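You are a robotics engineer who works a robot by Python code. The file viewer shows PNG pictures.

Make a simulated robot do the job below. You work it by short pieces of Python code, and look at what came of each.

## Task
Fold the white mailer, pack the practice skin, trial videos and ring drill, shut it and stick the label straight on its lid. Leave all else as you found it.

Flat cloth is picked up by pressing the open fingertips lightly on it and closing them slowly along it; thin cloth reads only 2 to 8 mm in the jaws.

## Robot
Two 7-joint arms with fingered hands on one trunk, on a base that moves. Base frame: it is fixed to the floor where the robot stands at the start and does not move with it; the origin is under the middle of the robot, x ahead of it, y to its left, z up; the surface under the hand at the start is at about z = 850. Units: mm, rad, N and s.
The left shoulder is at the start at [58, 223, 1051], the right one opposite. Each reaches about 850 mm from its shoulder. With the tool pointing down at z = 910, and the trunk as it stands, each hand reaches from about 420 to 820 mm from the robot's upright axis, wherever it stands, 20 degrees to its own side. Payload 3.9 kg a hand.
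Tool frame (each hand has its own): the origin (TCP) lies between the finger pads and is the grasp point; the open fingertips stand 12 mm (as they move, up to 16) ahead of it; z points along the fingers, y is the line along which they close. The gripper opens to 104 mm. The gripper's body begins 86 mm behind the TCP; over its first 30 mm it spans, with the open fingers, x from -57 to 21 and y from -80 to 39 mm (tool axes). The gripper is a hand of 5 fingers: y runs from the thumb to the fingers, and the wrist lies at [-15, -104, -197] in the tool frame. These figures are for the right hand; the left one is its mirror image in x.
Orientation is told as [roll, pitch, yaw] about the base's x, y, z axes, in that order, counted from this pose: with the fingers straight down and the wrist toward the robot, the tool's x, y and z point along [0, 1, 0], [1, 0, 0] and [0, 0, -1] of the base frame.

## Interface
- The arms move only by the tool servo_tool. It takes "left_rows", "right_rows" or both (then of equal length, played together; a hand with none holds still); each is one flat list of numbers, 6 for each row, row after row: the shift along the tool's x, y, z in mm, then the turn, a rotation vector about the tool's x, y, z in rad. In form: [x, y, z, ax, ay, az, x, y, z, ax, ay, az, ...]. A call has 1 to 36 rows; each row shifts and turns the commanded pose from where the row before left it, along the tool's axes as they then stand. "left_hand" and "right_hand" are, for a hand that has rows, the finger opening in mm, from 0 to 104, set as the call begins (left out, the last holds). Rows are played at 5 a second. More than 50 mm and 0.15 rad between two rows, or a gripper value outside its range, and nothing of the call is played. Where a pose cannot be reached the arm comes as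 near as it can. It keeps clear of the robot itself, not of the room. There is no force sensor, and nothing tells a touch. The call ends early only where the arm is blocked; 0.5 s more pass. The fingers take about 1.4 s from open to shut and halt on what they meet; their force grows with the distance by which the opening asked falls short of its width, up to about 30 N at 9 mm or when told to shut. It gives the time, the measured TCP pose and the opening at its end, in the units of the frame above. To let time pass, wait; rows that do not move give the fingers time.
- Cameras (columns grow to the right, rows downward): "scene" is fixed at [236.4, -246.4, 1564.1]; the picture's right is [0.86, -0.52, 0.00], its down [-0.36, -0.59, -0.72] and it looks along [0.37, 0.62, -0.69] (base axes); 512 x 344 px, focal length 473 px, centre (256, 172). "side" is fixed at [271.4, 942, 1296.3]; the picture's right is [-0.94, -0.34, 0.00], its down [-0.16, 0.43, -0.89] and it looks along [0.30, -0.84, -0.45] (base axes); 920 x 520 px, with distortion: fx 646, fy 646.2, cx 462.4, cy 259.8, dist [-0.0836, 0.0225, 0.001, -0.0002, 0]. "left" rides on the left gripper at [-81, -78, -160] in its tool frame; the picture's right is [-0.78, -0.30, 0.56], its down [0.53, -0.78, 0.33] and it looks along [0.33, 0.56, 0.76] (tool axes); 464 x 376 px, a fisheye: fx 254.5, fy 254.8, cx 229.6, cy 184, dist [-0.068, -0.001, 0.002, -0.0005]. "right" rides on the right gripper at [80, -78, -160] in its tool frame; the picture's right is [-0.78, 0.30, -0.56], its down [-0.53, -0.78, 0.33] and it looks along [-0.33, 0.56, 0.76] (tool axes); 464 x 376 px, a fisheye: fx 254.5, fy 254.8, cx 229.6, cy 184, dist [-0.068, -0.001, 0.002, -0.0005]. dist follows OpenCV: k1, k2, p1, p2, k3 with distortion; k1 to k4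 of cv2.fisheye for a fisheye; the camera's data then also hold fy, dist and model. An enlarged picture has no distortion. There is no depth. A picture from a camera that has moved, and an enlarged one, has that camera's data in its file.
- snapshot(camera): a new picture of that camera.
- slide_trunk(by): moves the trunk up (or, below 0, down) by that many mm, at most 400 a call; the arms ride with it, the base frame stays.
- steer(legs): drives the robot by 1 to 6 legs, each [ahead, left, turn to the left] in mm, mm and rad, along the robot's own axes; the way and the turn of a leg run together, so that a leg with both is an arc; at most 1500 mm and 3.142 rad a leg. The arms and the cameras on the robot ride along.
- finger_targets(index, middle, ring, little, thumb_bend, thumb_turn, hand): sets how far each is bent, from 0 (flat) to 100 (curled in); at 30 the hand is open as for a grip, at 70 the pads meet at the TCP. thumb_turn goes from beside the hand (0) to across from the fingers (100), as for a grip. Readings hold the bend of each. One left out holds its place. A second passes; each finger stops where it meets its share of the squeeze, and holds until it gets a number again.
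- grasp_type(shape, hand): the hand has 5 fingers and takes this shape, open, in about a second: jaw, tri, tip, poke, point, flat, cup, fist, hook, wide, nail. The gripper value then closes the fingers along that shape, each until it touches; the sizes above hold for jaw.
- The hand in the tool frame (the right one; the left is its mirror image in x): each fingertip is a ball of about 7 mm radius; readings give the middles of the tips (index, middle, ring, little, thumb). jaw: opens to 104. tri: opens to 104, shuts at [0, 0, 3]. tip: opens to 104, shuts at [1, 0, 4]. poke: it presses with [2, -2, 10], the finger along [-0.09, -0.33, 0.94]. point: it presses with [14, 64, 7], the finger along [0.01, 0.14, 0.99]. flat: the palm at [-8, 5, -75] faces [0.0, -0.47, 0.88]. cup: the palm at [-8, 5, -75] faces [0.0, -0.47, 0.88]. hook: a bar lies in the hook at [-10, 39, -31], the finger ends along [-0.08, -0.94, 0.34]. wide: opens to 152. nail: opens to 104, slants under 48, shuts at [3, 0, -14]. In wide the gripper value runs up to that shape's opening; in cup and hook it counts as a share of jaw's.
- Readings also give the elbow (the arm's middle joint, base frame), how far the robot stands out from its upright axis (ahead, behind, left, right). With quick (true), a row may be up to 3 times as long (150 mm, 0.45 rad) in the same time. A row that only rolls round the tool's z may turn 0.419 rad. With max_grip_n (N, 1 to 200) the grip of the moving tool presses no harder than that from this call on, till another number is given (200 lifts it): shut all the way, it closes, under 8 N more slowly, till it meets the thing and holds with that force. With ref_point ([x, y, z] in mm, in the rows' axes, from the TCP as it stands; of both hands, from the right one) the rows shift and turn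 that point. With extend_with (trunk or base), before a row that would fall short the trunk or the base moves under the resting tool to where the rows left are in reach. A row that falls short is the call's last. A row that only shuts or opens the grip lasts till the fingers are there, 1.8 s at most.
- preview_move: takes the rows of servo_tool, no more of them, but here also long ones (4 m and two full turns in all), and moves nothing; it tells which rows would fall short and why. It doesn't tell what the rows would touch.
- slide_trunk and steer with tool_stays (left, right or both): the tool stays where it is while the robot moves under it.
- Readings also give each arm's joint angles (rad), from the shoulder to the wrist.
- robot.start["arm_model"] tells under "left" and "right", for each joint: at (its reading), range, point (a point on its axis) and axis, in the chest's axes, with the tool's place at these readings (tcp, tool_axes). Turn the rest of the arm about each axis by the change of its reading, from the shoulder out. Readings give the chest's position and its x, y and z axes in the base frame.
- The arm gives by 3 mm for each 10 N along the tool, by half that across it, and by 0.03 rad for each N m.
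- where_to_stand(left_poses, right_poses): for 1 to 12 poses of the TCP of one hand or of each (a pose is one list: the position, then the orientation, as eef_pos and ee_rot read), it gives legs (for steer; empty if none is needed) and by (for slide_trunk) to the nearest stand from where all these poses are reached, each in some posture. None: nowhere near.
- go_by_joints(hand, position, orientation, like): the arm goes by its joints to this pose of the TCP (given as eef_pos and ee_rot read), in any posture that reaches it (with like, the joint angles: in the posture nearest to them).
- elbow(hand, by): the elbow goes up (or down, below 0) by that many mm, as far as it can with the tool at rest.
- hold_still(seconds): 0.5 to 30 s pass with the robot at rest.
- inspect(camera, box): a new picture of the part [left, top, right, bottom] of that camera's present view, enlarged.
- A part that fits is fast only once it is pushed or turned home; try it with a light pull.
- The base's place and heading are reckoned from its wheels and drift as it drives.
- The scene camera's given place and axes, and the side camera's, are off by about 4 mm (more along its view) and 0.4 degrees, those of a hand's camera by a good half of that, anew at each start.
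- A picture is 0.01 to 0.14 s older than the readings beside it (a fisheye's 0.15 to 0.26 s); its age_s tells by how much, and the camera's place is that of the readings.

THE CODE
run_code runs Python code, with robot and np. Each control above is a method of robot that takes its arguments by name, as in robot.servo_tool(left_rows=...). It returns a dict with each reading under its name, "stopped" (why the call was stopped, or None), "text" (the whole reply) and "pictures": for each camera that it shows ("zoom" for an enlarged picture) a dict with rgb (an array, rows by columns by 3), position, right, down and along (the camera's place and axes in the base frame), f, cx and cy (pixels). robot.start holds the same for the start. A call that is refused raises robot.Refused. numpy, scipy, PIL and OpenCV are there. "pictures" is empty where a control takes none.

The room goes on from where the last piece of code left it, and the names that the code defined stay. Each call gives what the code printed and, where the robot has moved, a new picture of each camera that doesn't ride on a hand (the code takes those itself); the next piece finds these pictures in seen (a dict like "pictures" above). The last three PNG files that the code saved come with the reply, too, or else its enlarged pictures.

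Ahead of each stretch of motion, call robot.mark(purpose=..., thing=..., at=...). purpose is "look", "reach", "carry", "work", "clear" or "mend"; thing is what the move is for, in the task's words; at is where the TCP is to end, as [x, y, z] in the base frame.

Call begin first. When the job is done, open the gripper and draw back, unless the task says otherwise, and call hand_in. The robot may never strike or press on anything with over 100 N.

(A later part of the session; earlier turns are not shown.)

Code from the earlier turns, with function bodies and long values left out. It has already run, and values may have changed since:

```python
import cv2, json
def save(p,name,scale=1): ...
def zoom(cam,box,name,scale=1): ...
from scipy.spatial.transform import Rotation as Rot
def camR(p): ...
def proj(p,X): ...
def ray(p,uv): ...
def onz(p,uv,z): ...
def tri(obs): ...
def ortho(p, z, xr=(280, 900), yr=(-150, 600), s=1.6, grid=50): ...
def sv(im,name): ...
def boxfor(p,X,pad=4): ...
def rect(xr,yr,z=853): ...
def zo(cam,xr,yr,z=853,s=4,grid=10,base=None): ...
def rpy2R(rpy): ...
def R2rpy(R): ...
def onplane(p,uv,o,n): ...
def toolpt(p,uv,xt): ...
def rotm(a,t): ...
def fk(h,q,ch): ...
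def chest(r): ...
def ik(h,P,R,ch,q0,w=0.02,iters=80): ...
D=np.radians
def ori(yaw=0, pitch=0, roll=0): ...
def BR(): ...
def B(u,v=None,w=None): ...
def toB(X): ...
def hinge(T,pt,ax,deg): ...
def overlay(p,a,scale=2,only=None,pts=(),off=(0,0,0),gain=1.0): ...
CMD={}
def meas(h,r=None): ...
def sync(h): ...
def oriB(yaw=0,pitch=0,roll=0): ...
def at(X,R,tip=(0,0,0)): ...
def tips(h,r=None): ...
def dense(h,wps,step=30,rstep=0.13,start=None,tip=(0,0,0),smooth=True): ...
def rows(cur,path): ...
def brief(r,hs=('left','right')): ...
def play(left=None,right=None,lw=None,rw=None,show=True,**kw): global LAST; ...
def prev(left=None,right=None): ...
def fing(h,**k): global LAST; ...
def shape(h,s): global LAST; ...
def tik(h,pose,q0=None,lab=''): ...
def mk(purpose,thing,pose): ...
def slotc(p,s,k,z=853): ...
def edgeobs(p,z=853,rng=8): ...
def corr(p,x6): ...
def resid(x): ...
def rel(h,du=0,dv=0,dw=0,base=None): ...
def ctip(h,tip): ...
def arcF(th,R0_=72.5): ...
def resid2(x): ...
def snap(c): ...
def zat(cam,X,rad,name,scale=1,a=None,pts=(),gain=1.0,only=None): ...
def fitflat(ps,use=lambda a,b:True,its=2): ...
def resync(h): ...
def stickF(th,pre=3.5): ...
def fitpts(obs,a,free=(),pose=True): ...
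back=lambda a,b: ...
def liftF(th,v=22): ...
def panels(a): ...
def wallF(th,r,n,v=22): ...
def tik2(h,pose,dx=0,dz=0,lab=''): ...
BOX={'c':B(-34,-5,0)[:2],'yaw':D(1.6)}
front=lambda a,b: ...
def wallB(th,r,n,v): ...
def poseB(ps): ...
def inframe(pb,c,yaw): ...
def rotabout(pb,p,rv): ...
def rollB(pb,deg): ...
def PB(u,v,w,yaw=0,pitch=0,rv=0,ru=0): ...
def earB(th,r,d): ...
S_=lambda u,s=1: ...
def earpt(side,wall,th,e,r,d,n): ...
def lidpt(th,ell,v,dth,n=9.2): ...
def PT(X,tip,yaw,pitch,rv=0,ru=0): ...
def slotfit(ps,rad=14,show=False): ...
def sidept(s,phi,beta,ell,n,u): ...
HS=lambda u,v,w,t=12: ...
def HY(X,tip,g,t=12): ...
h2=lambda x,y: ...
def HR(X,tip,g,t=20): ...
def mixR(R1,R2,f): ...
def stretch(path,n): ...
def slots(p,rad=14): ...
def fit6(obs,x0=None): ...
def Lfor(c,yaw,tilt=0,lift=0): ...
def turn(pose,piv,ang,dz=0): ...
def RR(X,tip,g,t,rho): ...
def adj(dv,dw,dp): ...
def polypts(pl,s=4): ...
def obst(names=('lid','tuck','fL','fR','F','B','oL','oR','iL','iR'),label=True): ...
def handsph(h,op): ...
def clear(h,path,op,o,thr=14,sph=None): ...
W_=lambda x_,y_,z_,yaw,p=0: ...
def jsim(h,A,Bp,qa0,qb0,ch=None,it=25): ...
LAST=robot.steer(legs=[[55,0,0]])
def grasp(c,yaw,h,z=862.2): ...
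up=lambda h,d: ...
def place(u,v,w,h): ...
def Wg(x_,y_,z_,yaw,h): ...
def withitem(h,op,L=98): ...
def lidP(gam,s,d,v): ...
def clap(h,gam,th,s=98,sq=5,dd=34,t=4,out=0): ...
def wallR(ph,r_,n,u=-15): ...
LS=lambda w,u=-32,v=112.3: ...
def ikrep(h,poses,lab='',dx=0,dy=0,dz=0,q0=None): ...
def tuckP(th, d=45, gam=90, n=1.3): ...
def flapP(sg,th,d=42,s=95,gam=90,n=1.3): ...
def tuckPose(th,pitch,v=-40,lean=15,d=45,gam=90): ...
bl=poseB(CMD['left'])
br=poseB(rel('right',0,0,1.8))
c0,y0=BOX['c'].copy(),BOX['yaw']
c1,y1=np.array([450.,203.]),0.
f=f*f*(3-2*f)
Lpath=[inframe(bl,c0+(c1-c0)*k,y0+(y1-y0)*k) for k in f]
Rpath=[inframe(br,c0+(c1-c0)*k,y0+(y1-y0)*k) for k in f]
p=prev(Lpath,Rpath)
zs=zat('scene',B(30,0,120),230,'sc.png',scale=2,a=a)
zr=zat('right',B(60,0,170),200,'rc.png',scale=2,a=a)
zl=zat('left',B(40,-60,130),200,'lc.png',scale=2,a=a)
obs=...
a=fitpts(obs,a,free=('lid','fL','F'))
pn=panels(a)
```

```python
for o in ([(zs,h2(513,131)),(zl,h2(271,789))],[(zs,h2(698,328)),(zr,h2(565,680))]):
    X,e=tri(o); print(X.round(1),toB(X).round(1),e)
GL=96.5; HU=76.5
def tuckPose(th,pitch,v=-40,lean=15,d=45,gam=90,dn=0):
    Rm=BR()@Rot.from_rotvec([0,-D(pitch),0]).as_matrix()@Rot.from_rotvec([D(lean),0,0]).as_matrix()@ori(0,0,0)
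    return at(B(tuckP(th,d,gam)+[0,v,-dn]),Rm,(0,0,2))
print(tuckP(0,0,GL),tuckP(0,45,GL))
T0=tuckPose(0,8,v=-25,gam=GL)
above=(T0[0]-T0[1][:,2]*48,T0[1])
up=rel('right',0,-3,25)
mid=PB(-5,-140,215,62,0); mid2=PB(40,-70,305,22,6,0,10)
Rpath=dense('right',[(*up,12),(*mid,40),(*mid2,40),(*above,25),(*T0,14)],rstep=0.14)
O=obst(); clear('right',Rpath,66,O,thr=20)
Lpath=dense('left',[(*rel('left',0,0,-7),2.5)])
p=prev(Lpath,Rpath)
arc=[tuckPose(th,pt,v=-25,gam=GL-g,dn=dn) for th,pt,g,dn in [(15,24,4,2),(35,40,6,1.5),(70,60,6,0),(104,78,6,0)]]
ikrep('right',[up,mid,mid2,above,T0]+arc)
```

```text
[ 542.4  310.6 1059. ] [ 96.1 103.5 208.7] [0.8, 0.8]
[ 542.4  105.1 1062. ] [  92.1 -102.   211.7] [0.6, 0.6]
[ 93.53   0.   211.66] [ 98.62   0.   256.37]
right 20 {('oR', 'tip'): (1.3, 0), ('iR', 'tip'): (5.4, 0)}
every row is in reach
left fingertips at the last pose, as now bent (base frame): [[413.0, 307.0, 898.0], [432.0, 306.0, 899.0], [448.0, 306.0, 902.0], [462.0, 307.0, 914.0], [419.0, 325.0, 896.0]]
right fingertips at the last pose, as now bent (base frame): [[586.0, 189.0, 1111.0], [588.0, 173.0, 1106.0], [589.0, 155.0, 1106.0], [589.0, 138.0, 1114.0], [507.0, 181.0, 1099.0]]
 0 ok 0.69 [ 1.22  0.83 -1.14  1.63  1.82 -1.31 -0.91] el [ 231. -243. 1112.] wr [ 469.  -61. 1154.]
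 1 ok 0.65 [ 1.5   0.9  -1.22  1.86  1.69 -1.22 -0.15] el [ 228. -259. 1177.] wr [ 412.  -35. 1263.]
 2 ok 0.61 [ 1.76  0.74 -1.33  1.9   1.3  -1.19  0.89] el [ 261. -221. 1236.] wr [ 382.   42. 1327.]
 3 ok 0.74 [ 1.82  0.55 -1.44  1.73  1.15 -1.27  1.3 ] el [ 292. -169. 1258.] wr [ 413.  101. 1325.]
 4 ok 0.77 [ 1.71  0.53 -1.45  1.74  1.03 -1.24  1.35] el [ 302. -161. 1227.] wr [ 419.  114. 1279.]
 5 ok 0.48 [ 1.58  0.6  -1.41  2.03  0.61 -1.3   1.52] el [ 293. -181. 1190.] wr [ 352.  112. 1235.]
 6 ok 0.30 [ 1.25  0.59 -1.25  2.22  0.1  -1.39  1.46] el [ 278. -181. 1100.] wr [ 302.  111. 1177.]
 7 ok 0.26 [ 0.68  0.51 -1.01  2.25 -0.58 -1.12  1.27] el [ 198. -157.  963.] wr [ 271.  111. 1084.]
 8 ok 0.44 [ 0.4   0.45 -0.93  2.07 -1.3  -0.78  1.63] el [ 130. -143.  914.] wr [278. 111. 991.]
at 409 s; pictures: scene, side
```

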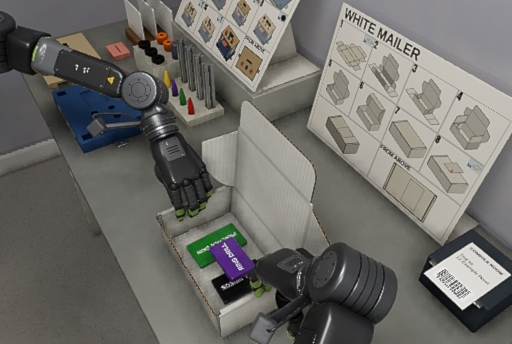

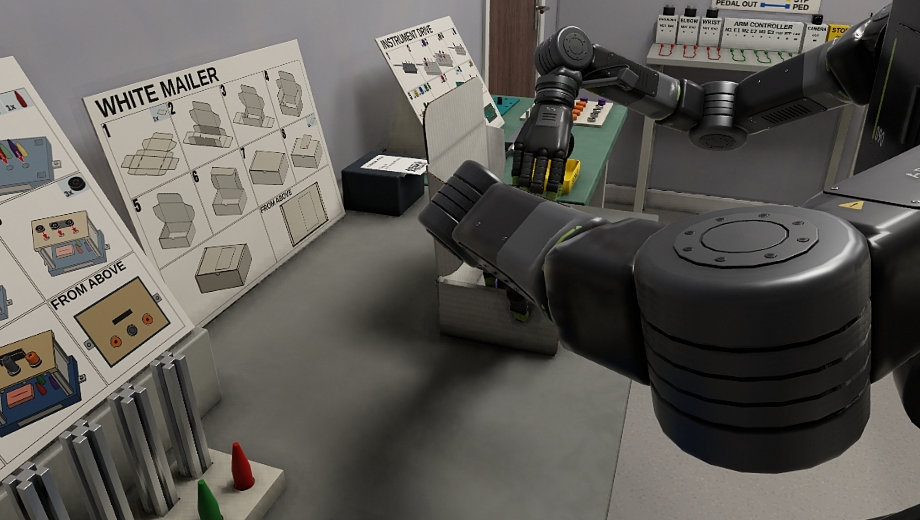

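```python
BOX.update(c=np.array([449.,206.]),yaw=D(0.3))
T0=tuckPose(0,8,v=-25,gam=GL,d=40)
above=(T0[0]-T0[1][:,2]*52,T0[1])
Rpath=dense('right',[(*up,9),(*mid,42),(*mid2,42),(*above,28),(*T0,14)],rstep=0.14)
Rpath=[CMD['right']]*2+Rpath
mk('reach','white mailer, tuck flap of the lid',T0)
r=play(Lpath,Rpath)
print(toB(tips('left')).round(1)); print(toB(tips('right')).round(1))
zs=zat('scene',B(30,0,150),230,'sc.png',scale=2,a=a)
zl=zat('left',B(0,-107,20),95,'lc.png',scale=1,gain=1.4)
```

```text
t 413.8 stopped None
  left box [-26.3 108.6  55.9] rpy [  0.1 -12.3 -89.8] meas-cmd [ 4.1 -2.   6.9] [-0.3 -0.1  0.2] w 2.6 bend [69.0, 69.0, 69.0, 69.0, 67.0, 100.0] q [ 1.36  0.88 -1.6   1.73 -1.02  0.81  2.08]
  right box [ 99.  -26.5 251.7] rpy [14.7 -7.8  0.4] meas-cmd [ 1.2 -1.  -1.6] [-0.3  0.1  0.1] w 65.5 bend [45.0, 45.0, 45.0, 45.0, 45.0, 99.0] q [ 1.23  0.32 -0.81  1.75  0.66 -1.64  1.02]
[[-31.4 100.4  53.8]
 [-15.5  99.9  53.8]
 [  0.4  99.2  57.4]
 [ 15.9 101.1  70. ]
 [-26.2 118.7  51.7]]
[[139.1 -18.  254.6]
 [139.6 -36.8 250.2]
 [141.1 -53.6 250.6]
 [139.8 -71.6 258.4]
 [ 59.  -26.4 243.1]]
at 414 s; pictures: scene, side, sc.png, lc.png
```

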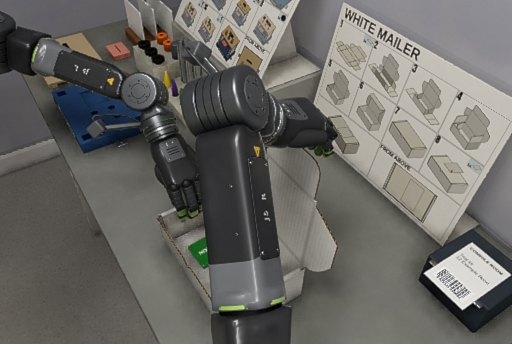

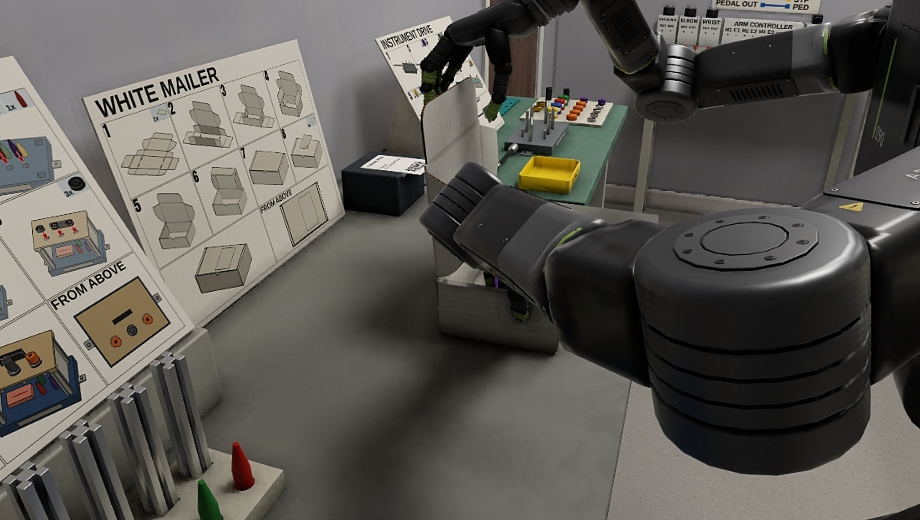

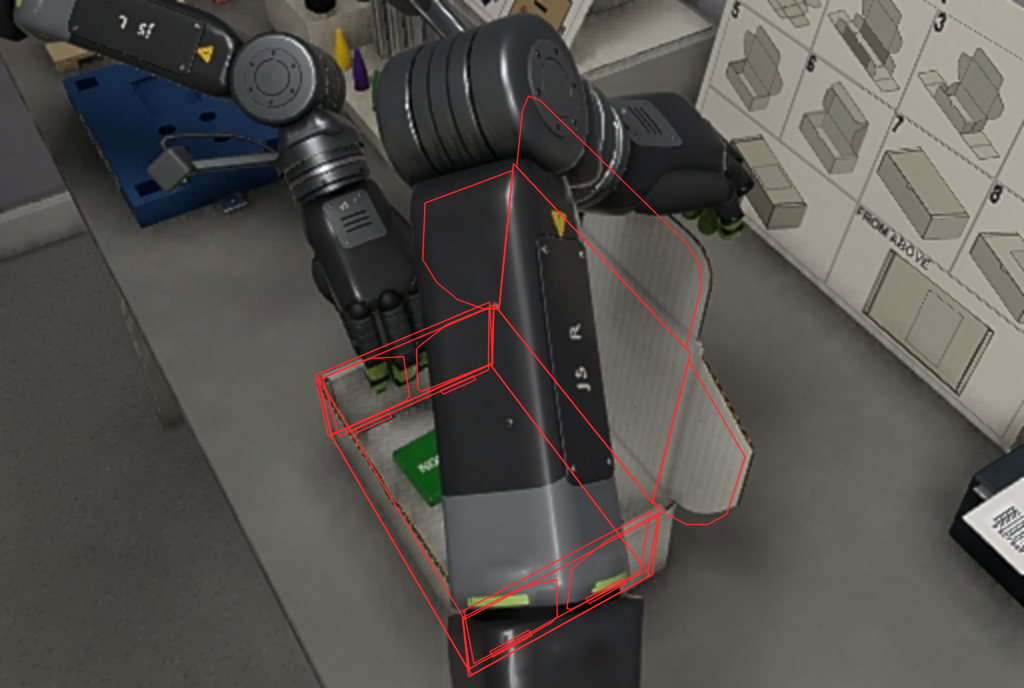

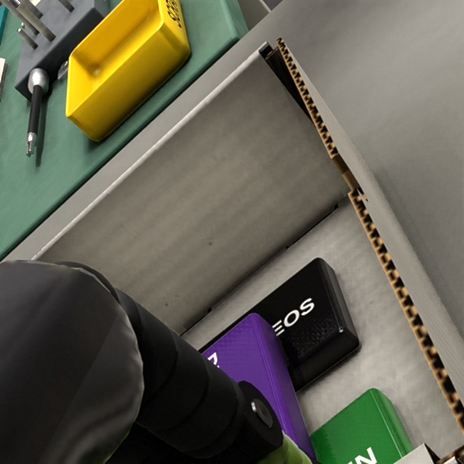

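```python
T0b=rel('right',1,1,0)
mk('work','white mailer: fold the tuck flap',T0b)
r=play(right=[T0b]*7,rw=0)
print(toB(tips('right')).round(1))
TP=lambda th,pt,g,dn=0: rel('right',1,0,0,base=tuckPose(th,pt,v=-25,gam=GL-g,d=40,dn=dn))
arc=dense('right',[(*TP(0,18,3,1),8),(*TP(18,32,5,1.5),6),(*TP(40,46,6,1),6)],rstep=0.09)
mk('work','white mailer: fold the tuck flap',arc[-1])
r=play(right=arc); brief(r,['left'])
print(toB(tips('right')).round(1))
zs=zat('side',B(70,0,200),130,'sd.png',scale=1)
zl=zat('left',B(80,20,200),130,'lc.png',scale=2,gain=1.2)
```

```text
t 415.8 stopped None
  right box [ 98.4 -24.3 251.1] rpy [14.7 -7.8  0.4] meas-cmd [-0.4  0.2 -2.2] [-0.3  0.1  0.1] w 14.0 bend [66.0, 66.0, 66.0, 68.0, 63.0, 100.0] q [ 1.24  0.31 -0.81  1.75  0.66 -1.63  1.02]
[[110.7 -17.1 250.3]
 [111.1 -33.3 247. ]
 [112.6 -51.7 245.9]
 [110.4 -67.6 253.7]
 [ 81.1 -23.9 246.5]]
t 418.5 stopped None
  right box [ 51.7 -25.6 247.3] rpy [ 14.6 -46.2   0.9] meas-cmd [-1.2 -0.1  2.6] [-0.3 -0.2  0.3] w 0.0 bend [70.0, 71.0, 71.0, 71.0, 68.0, 100.0] q [ 0.95  0.5  -1.02  2.23 -0.13 -1.35  1.23]
t 418.5 stopped None
  left box [-26.5 108.4  55.8] rpy [  0.3 -12.5 -89.9] meas-cmd [ 3.9 -2.2  6.8] [-0.5 -0.3  0.2] w 2.9 bend [70.0, 70.0, 69.0, 70.0, 67.0, 100.0] q [ 1.36  0.88 -1.6   1.73 -1.02  0.81  2.07]
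[[ 56.1 -19.4 247.9]
 [ 58.2 -35.5 245.6]
 [ 59.4 -52.8 243.1]
 [ 55.3 -70.5 253. ]
 [ 47.2 -25.1 239.2]]
at 419 s; pictures: scene, side, sd.png, lc.png
```

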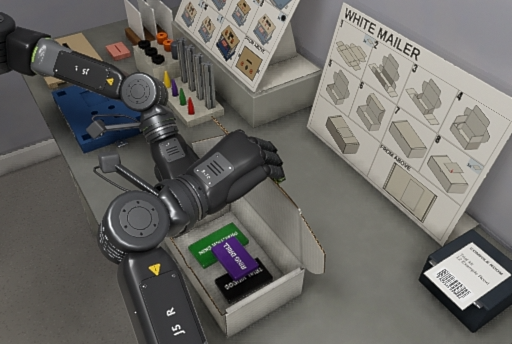

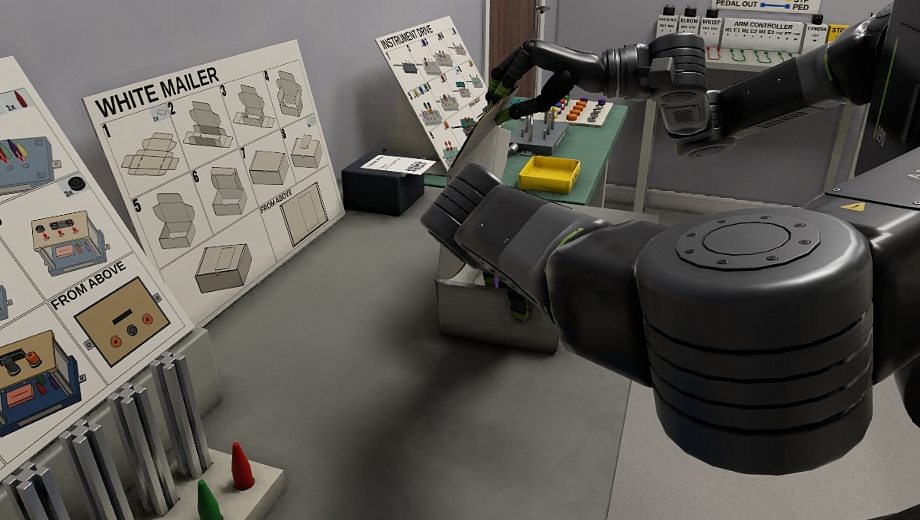

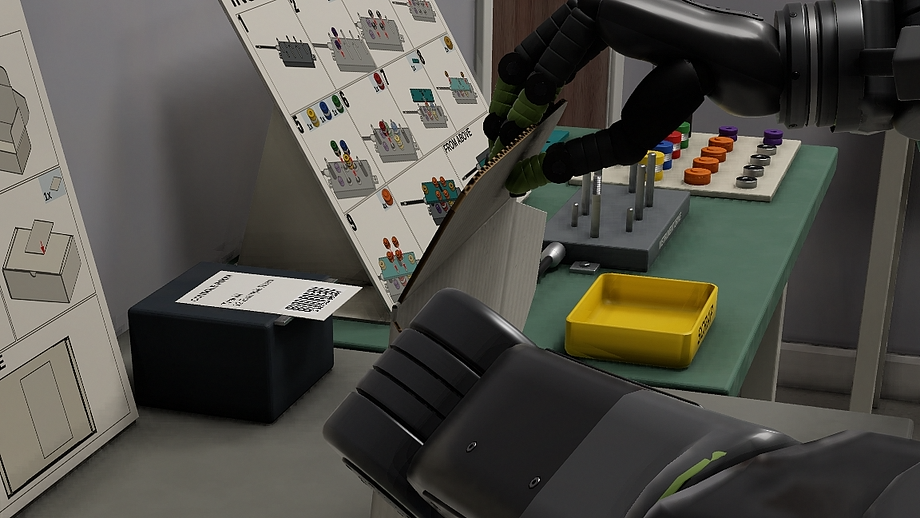

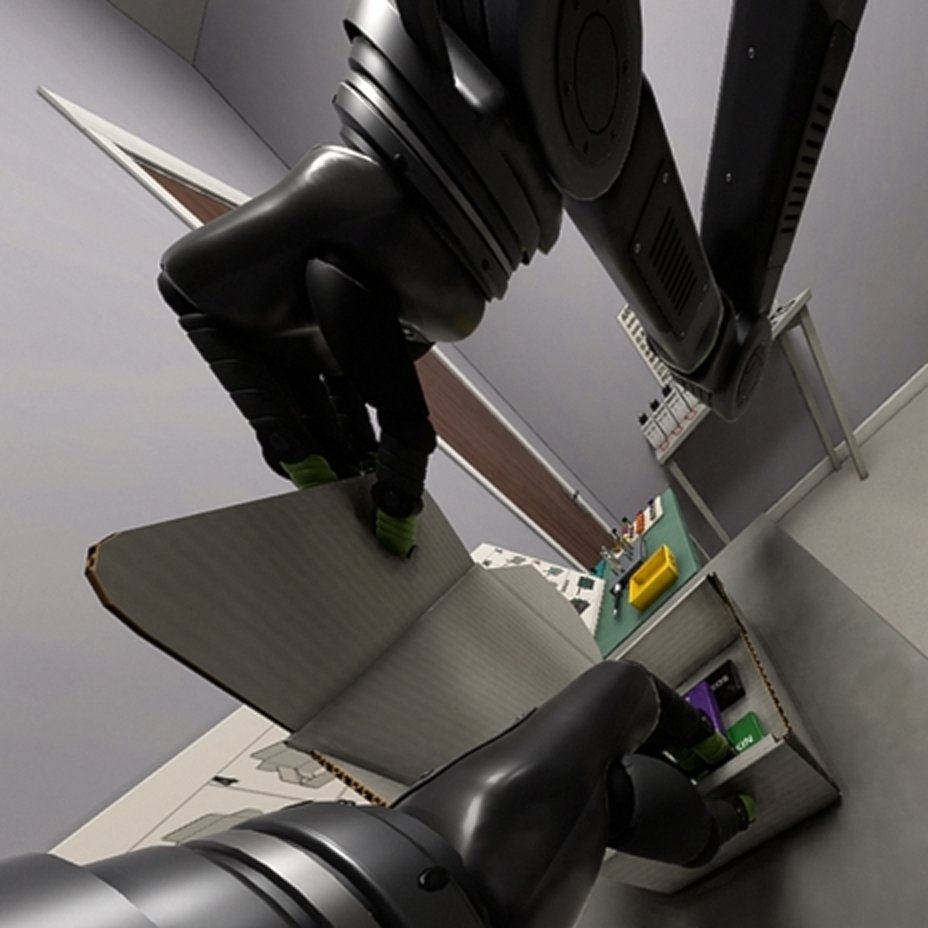

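```python
obs=[(zl,h2(285,742),'lid',2),(zl,h2(473,563),'lid',1),(zl,h2(87,573),'tuck',5),(zl,h2(110,537),'tuck',4),(zs,(565,101),'tuck',3),(zs,(545,211),'fR',5),(zl,h2(712,574),'F',1),(zl,h2(789,733),'F',2)]
a['tuck']=35
a=fitpts(obs,a,free=('lid','tuck','fR'))
print(panels(a)['lid'].round(1))
sv(overlay(zl,a,2,gain=1.2),'lc.png'); sv(overlay(zs,a,1),'sd.png')
```

```text
box [452.2 205.8] 1.81 {'lid': np.float64(5.4), 'tuck': np.float64(32.3), 'fR': np.float64(6.9)} [4.1 2.2 2.9 2.  1.  2.8 3.6 2.8]
[[  75.1 -104.2   73.5]
 [  70.5 -104.2  212.3]
 [  70.5  104.2  212.3]
 [  75.1  104.2   73.5]]
at 419 s; pictures: lc.png, sd.png
```

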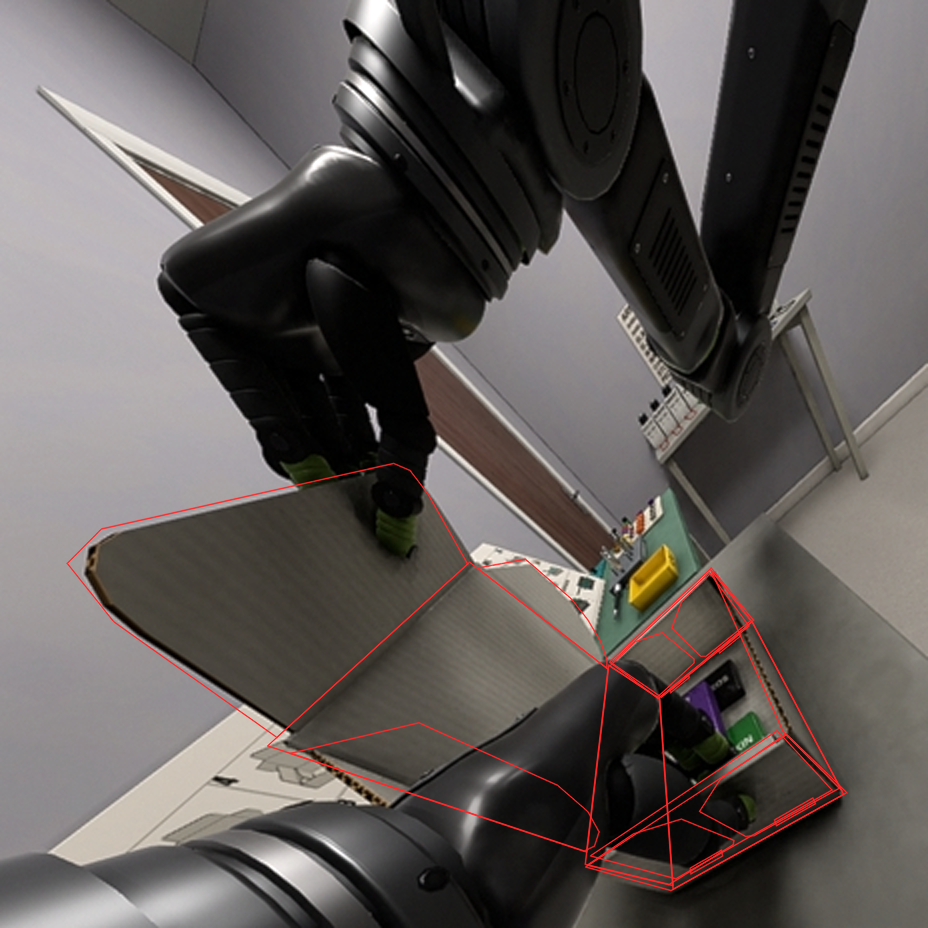

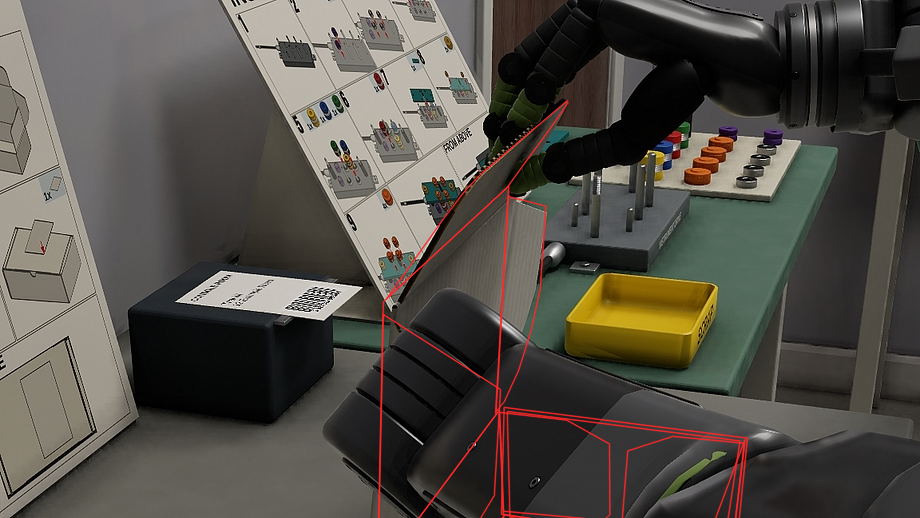

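```python
fitted=dict(BOX); BOX.update(c=np.array([449.,206.]),yaw=D(0.3))
arc=dense('right',[(*TP(65,60,7,0.5),7),(*TP(85,70,7,0),7),(*TP(100,77,7,0),6)],rstep=0.1)
mk('work','white mailer: fold the tuck flap',arc[-1])
r=play(right=arc); brief(r,['left'])
print(toB(tips('right')).round(1))
zs=zat('side',B(70,0,200),130,'sd.png',scale=1)
zl=zat('left',B(70,20,190),120,'lc.png',scale=2,gain=1.3)
```

```text
t 420.3 stopped None
  right box [ 32.1 -25.7 213.4] rpy [ 12.4 -78.2   2.9] meas-cmd [-2.8 -0.2  6.3] [-0.5 -1.2  0.1] w 0.0 bend [71.0, 71.0, 71.0, 72.0, 68.0, 100.0] q [ 0.65  0.56 -1.2   2.09 -1.19 -1.04  1.68]
t 420.3 stopped None
  left box [-26.7 108.4  55.8] rpy [  0.2 -12.4 -89.9] meas-cmd [ 3.7 -2.2  6.8] [-0.4 -0.2  0.1] w 2.9 bend [70.0, 70.0, 69.0, 70.0, 67.0, 100.0] q [ 1.36  0.88 -1.6   1.72 -1.02  0.81  2.08]
[[ 34.5 -18.9 214.2]
 [ 38.  -30.7 215.6]
 [ 41.3 -53.7 214.8]
 [ 31.1 -70.6 216.9]
 [ 32.4 -25.6 204.4]]
at 420 s; pictures: scene, side, sd.png, lc.png
```

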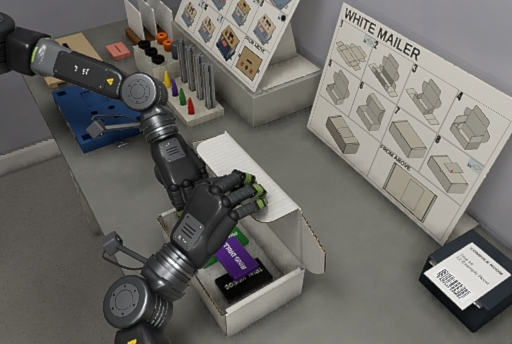

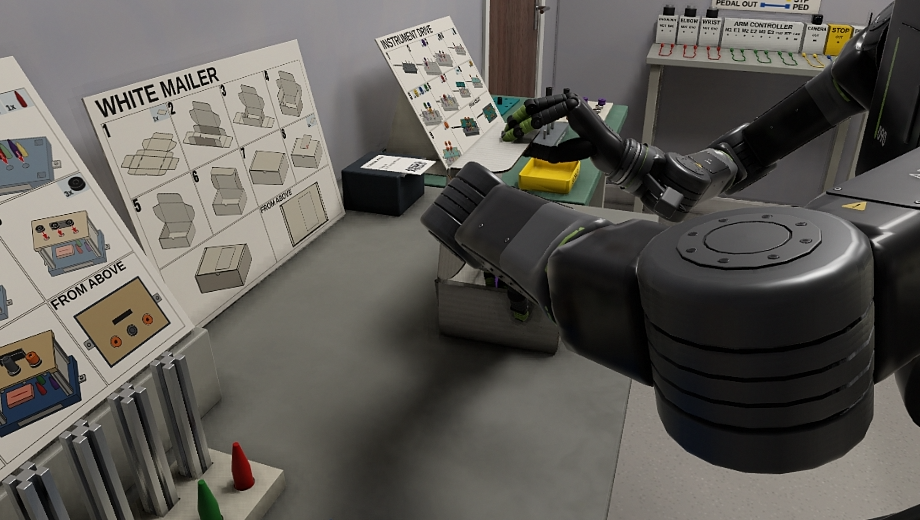

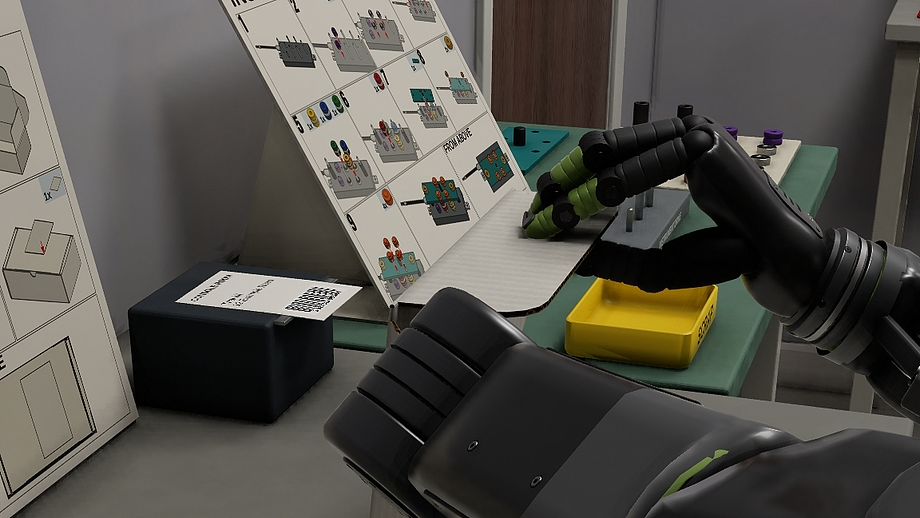

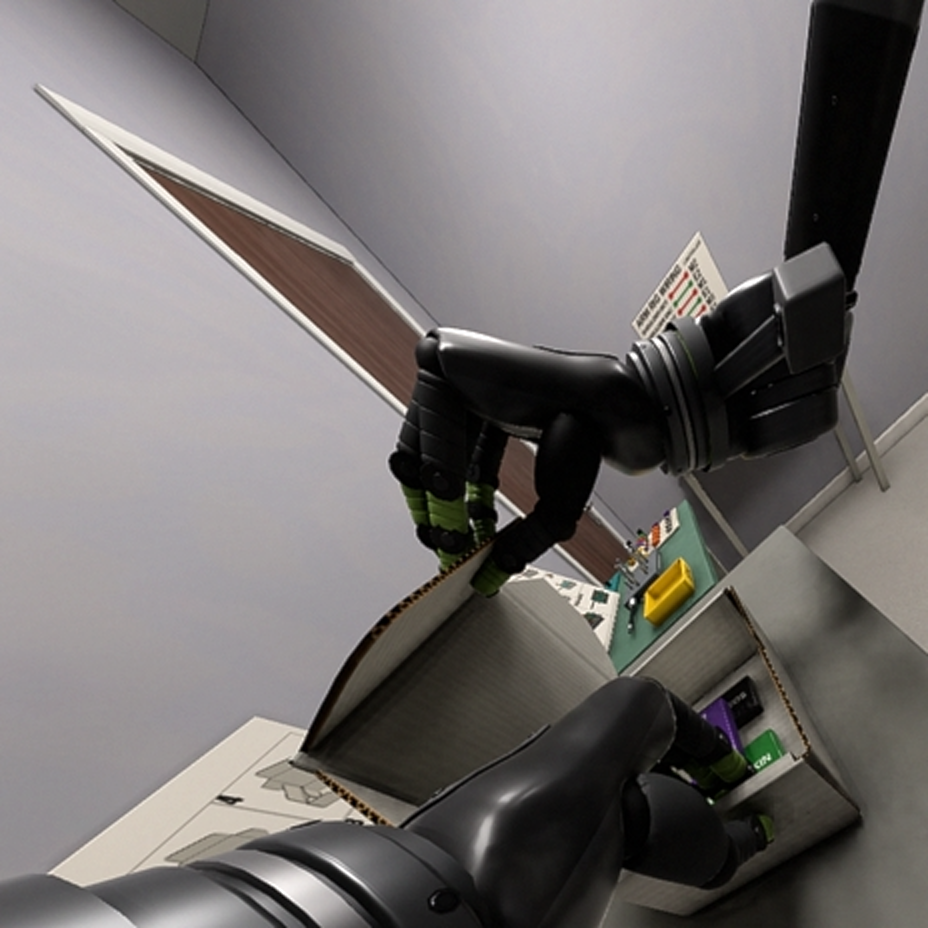

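```python
print(r['text'][:300])
zs2=zat('scene',B(50,0,190),130,'sc.png',scale=2)
obs=[(zl,h2(290,762),'lid',2),(zl,h2(378,630),'tuck',5),(zs,(528,190),'lid',1),(zs,(548,306),'tuck',4),(zl,h2(729,589),'F',1),(zl,h2(806,750),'F',2)]
a['tuck']=92
a=fitpts(obs,a,free=('lid','tuck'))
print(panels(a)['lid'].round(1),panels(a)['tuck'].round(1))
sv(overlay(zl,a,2,gain=1.2),'lc.png'); sv(overlay(zs,a,1),'sd.png'); sv(overlay(zs2,a,2),'sc.png')
```

```text
t: 420.3
left_eef_pos: [421.7, 314.3, 906.1]
left_ee_rot: [0.003, -0.216, -1.569]
left_width: 2.9
left_shape: jaw
left_bend: [70.0, 70.0, 69.0, 70.0, 67.0, 100.0]
left_fingertips: [[-5.1, 7.6, 3.8], [10.8, 8.1, 3.9], [27.2, 9.2, -0.7], [42.3, 10.3, -12.1], [0.1, -10.7, 2.0]]
left_joint angles: [1.35
box [452.4 207.8] 1.55 {'lid': np.float64(9.0), 'tuck': np.float64(85.2)} [2.9 1.2 2.6 3.3 3.7 2.7]
[[  75.1 -104.2   73.5]
 [  61.7 -104.2  211.7]
 [  61.7  104.2  211.7]
 [  75.1  104.2   73.5]] [[ 61.7 -99.7 211.7]
 [ 15.1 -99.7 211.1]
 [  1.2 -94.2 211. ]
 [ -3.7 -80.4 210.9]
 [ -3.7  80.4 210.9]
 [  1.2  94.2 211. ]
 [ 15.1  99.7 211.1]
 [ 61.7  99.7 211.7]]
at 420 s; pictures: lc.png, sd.png, sc.png
```

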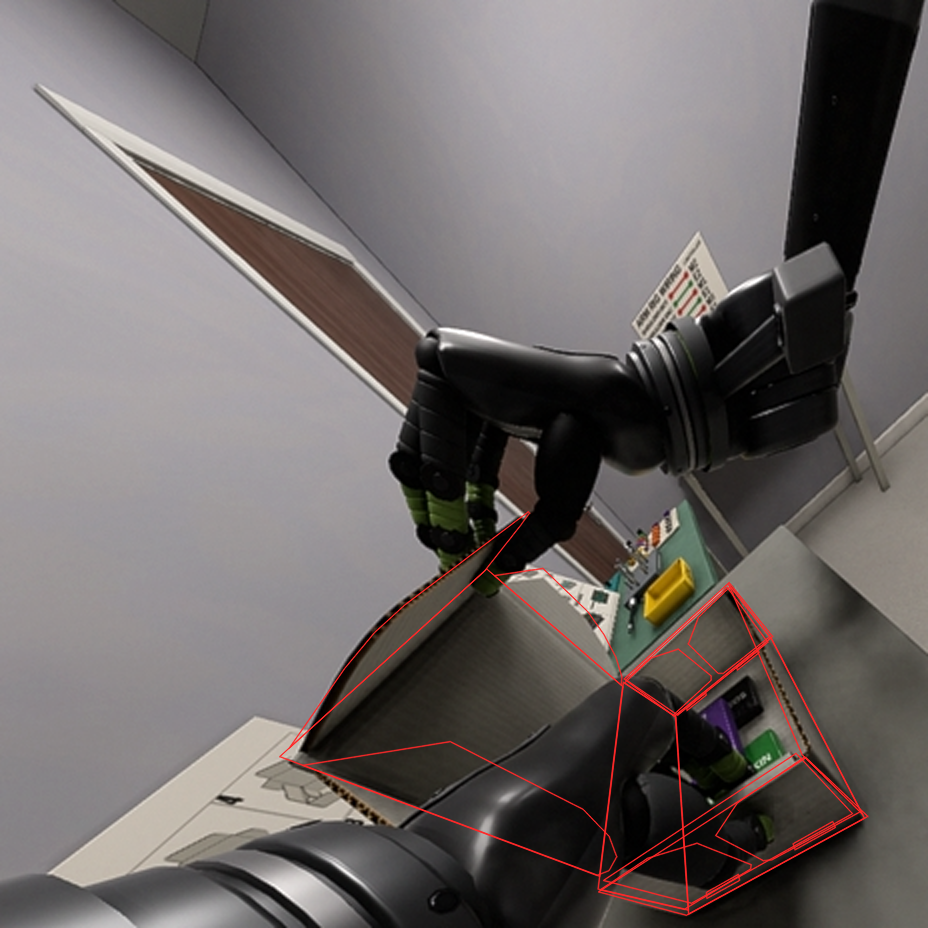

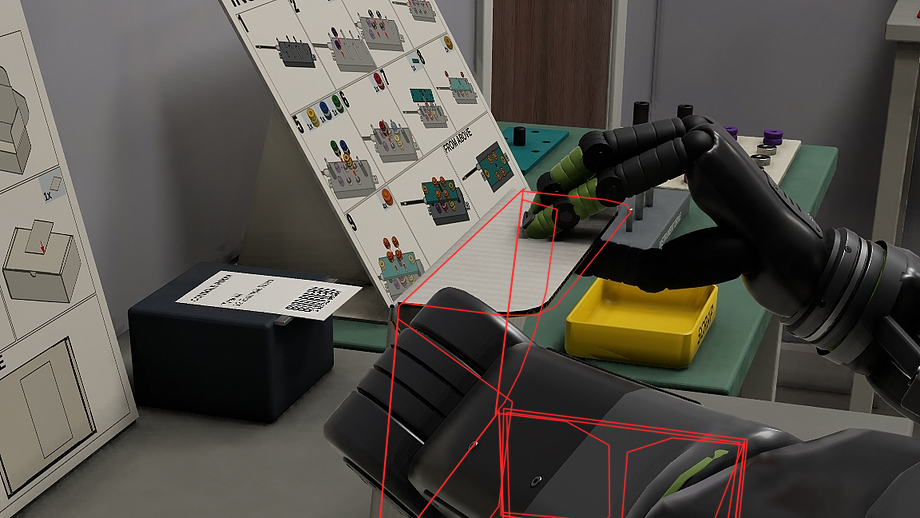

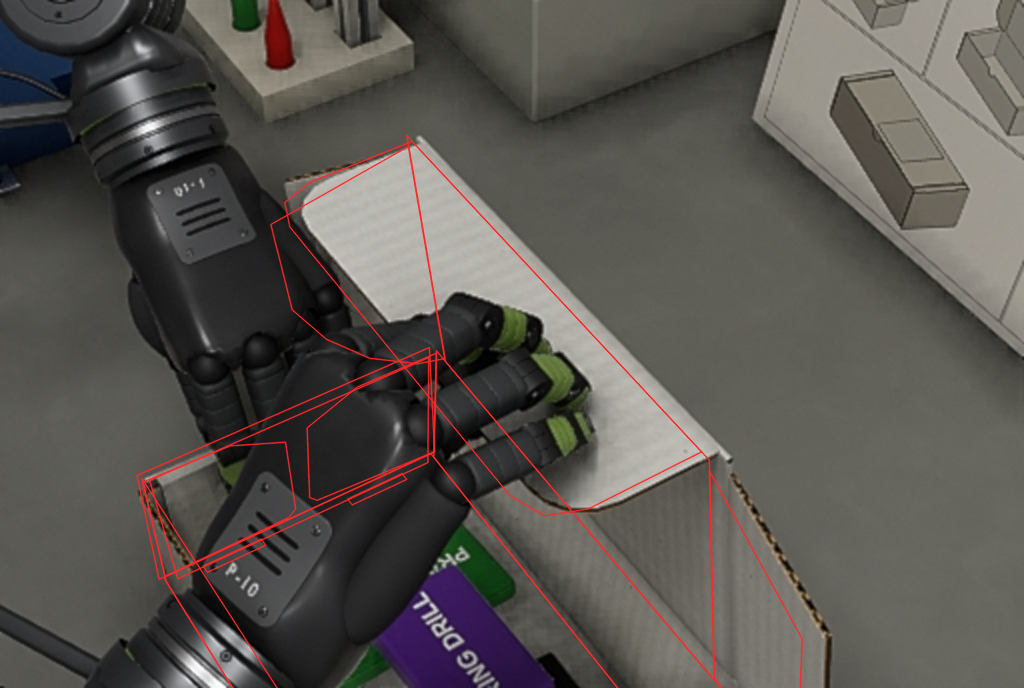

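```python
rr=robot.snapshot(camera='right'); print(rr['text'][:1500])
sv(cv2.resize(rr['pictures']['right']['rgb'],None,fx=2,fy=2,interpolation=cv2.INTER_CUBIC),'rc.png')
BOX.update(c=np.array([449.,206.]),yaw=D(0.3))
print(robot.preview_move(right_rows=[0]*6)['text']); print(CMD['right'][0]+np.array(LAST['right_fingertips'])@CMD['right'][1].T)
```

```text
taken
every row is in reach
right fingertips at the last pose, as now bent (base frame): [[487.0, 187.0, 1058.0], [490.0, 176.0, 1058.0], [493.0, 153.0, 1057.0], [483.0, 135.0, 1060.0], [485.0, 181.0, 1047.0]]
[[ 486.41  187.39 1058.18]
 [ 490.    175.62 1059.42]
 [ 493.34  152.63 1058.37]
 [ 483.26  135.71 1060.51]
 [ 484.09  180.82 1048.46]]
at 420 s; pictures: scene, side, rc.png
```

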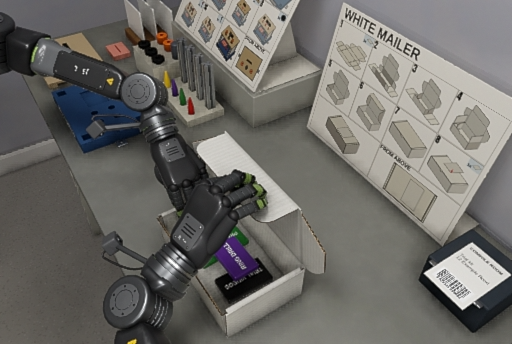

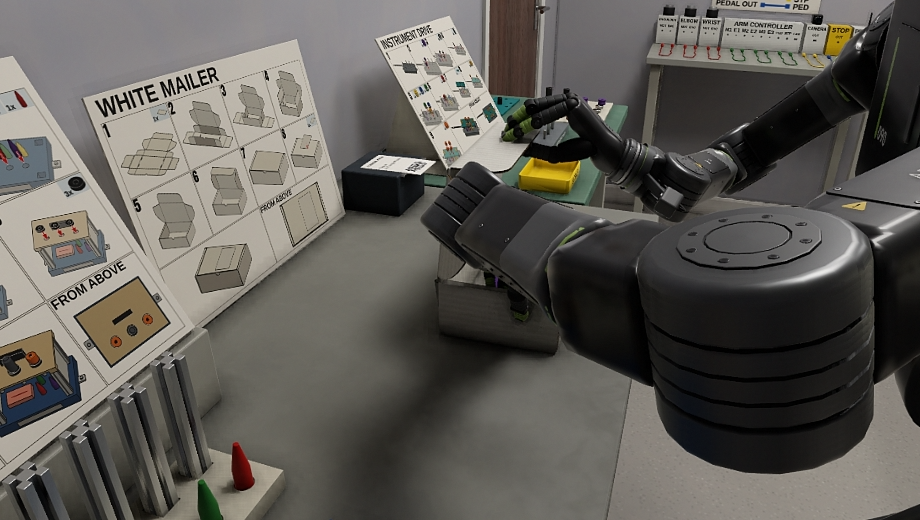

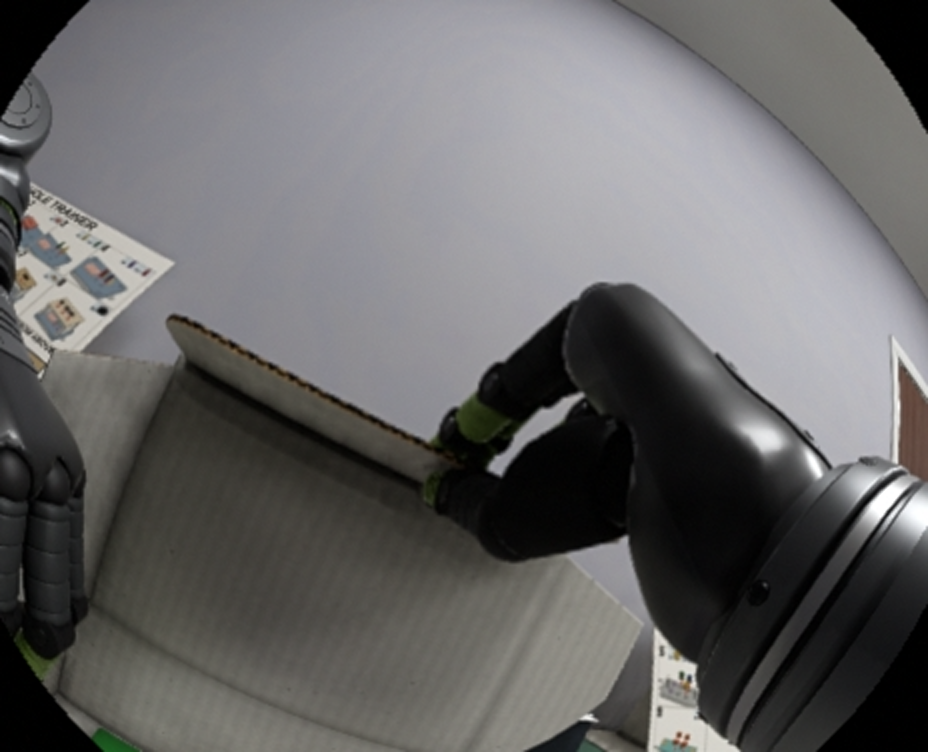

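```python
arc=dense('right',[(*rel('right',3,0,-6,base=TP(100,80,7,0)),3)],rstep=0.1)
mk('work','white mailer: fold the tuck flap',arc[-1])
r=play(right=arc)
print(toB(tips('right')).round(1))
zs=zat('side',B(70,0,200),130,'sd.png',scale=1,a=None)
```

```text
t 421.4 stopped None
  right box [ 33.7 -25.1 209.9] rpy [ 12.  -81.9   3.6] meas-cmd [-4.1  0.4  8.9] [-0.4 -1.9  0.3] w 0.0 bend [70.0, 71.0, 70.0, 72.0, 69.0, 100.0] q [ 0.64  0.56 -1.22  2.03 -1.31 -1.03  1.77]
[[ 36.2 -18.5 212.6]
 [ 40.5 -32.8 212.7]
 [ 42.7 -54.1 212.4]
 [ 32.7 -68.7 213.1]
 [ 35.3 -25.1 200.5]]
at 422 s; pictures: scene, side, sd.png
```

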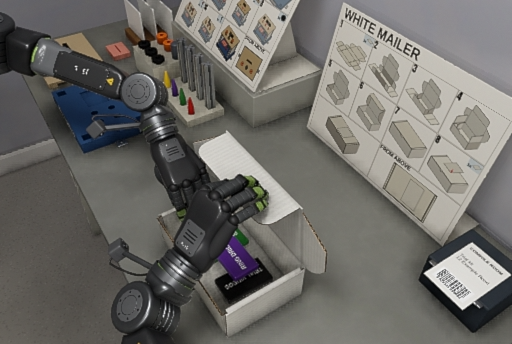

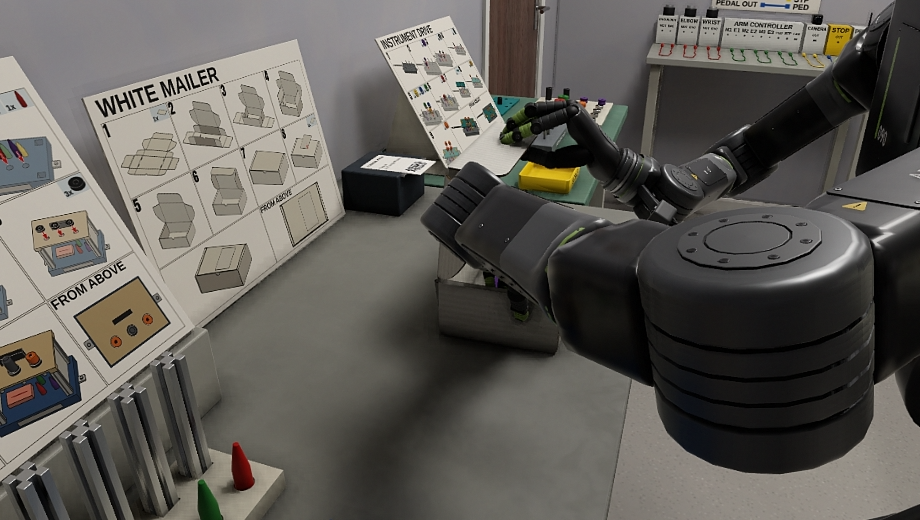

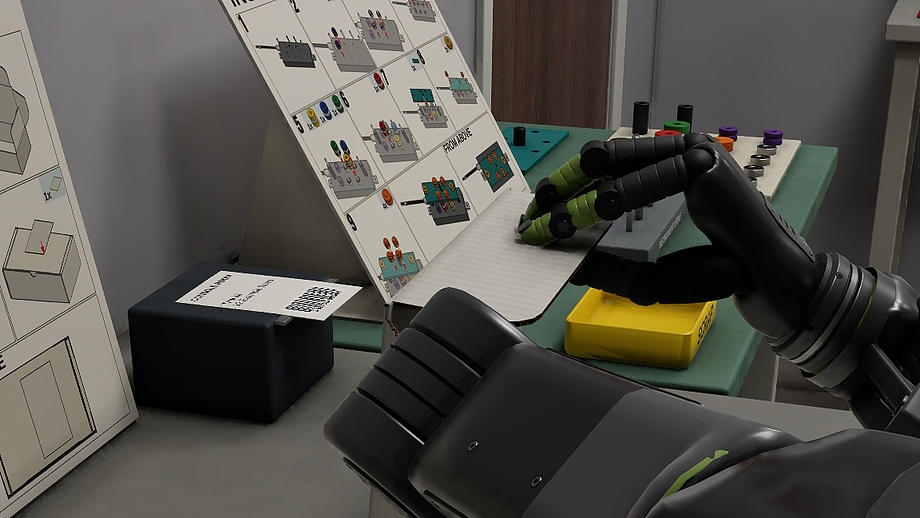

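```python
BOX.update(c=np.array([451.,206.5]),yaw=D(1.2)); HU=76.0
a.update(lid=2,tuck=57,fL=68,fR=1,F=85)
GL=92
FP=lambda th,hd,gam=GL,t=25,d=42,s=90: HR(flapP(-1,th,d,s,gam),(0,0,2),hd-90,t)
F0=FP(0,84); Fpre=(F0[0]-F0[1][:,2]*50,F0[1])
R1=rel('right',-8,-1,14); R2=rel('right',-55,-25,38)
Rm=(B(-25,-165,235),mixR(R2[1],F0[1],.55)); Rm2=(B(45,-215,198),mixR(R2[1],F0[1],.9))
Rpath=dense('right',[(*R1,3.5),(*R2,20),(*Rm,40),(*Rm2,35),(*Fpre,25)],rstep=0.14)
O=obst(); clear('right',Rpath[5:],60,O,thr=20)
p=prev(right=Rpath)
ikrep('right',[R2,Rm,Rm2,Fpre,F0,FP(30,58),FP(65,30),FP(100,2)])
```

```text
right 16 {('tuck', 'tip'): (1.3, 0)}
every row is in reach
right fingertips at the last pose, as now bent (base frame): [[534.0, 21.0, 1039.0], [535.0, 13.0, 1020.0], [535.0, 3.0, 1009.0], [531.0, -15.0, 1002.0], [522.0, 18.0, 1033.0]]
 0 ok 0.23 [ 0.37  0.57 -0.96  2.28 -1.24 -0.88  1.53] el [ 115. -176.  926.] wr [ 231.   88. 1019.]
 1 ok 0.07 [ 0.2   1.08 -0.31  2.44  0.16 -0.62  1.62] el [  54. -301. 1036.] wr [ 243.  -78. 1117.]
 2 ok 0.60 [ 0.77  1.24 -0.83  1.91  1.65 -0.35  0.8 ] el [  99. -320. 1111.] wr [ 363. -171. 1115.]
 3 ok 0.77 [ 0.69  0.98 -0.6   1.74  1.65 -0.64  0.76] el [ 138. -280. 1049.] wr [ 411. -160. 1106.]
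 4 ok 0.75 [ 0.67  0.86 -0.62  1.76  1.44 -0.63  0.89] el [ 154. -256. 1023.] wr [ 415. -115. 1085.]
 5 ok 0.37 [ 0.34  0.57 -0.31  2.14  0.42 -0.97  1.61] el [ 112. -187.  932.] wr [ 328.  -40. 1085.]
 6 ok 0.26 [ 0.27  0.15 -0.45  2.25 -0.43 -1.37  1.83] el [103. -54. 879.] wr [ 281.   77. 1086.]
 7 ok 0.25 [ 0.35 -0.16 -0.65  1.99 -1.08 -1.67  2.09] el [125.  49. 891.] wr [ 298.  203. 1086.]
at 422 s; pictures: scene, side
```

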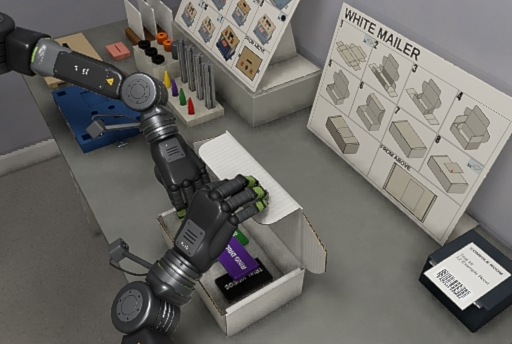

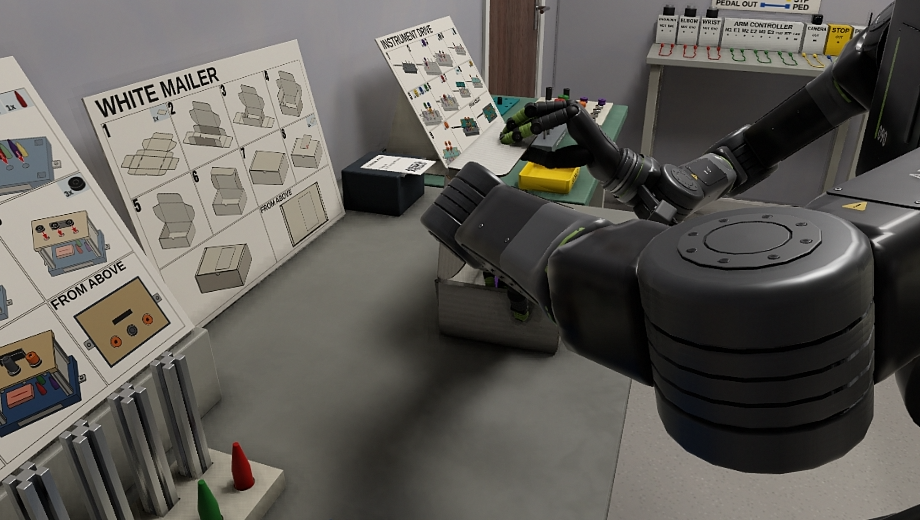

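```python
Rm=(B(-8,-172,232),mixR(R2[1],F0[1],.58)); Rm2=(B(52,-218,195),mixR(R2[1],F0[1],.92))
Rpath=dense('right',[(*R1,3.5),(*R2,20),(*Rm,40),(*Rm2,35),(*Fpre,22)],rstep=0.14)
clear('right',Rpath[6:],60,O,thr=20)
mk('reach','white mailer, right lid flap',Fpre)
r=play(right=Rpath,rw=60); brief(r,['left'])
zs=zat('scene',B(40,0,150),200,'sc.png',scale=2,a=a)
zr=zat('right',B(60,-60,150),150,'rc.png',scale=2,a=a)
zl=zat('left',B(50,0,170),150,'lc.png',scale=2,a=a,gain=1.2)
```

```text
right 15 {('tuck', 'tip'): (18.9, 0)}
t 428.5 stopped None
  right box [  75.7 -193.4  185.9] rpy [65.1 -0.3 -4.6] meas-cmd [ 0.2 -0.6  0.3] [ 0.1 -0.3  0.2] w 60.5 bend [47.0, 47.0, 47.0, 47.0, 47.0, 100.0] q [ 0.85  1.09 -0.85  1.75  1.81 -0.5   0.71]
t 428.5 stopped None
  left box [-27.5 108.1  56.3] rpy [  0.  -12.3 -89.8] meas-cmd [ 3.1 -2.6  7.3] [-0.3 -0.   0.2] w 2.9 bend [70.0, 70.0, 69.0, 70.0, 67.0, 100.0] q [ 1.36  0.88 -1.6   1.73 -1.02  0.81  2.08]
at 429 s; pictures: scene, side, sc.png, rc.png, lc.png
```

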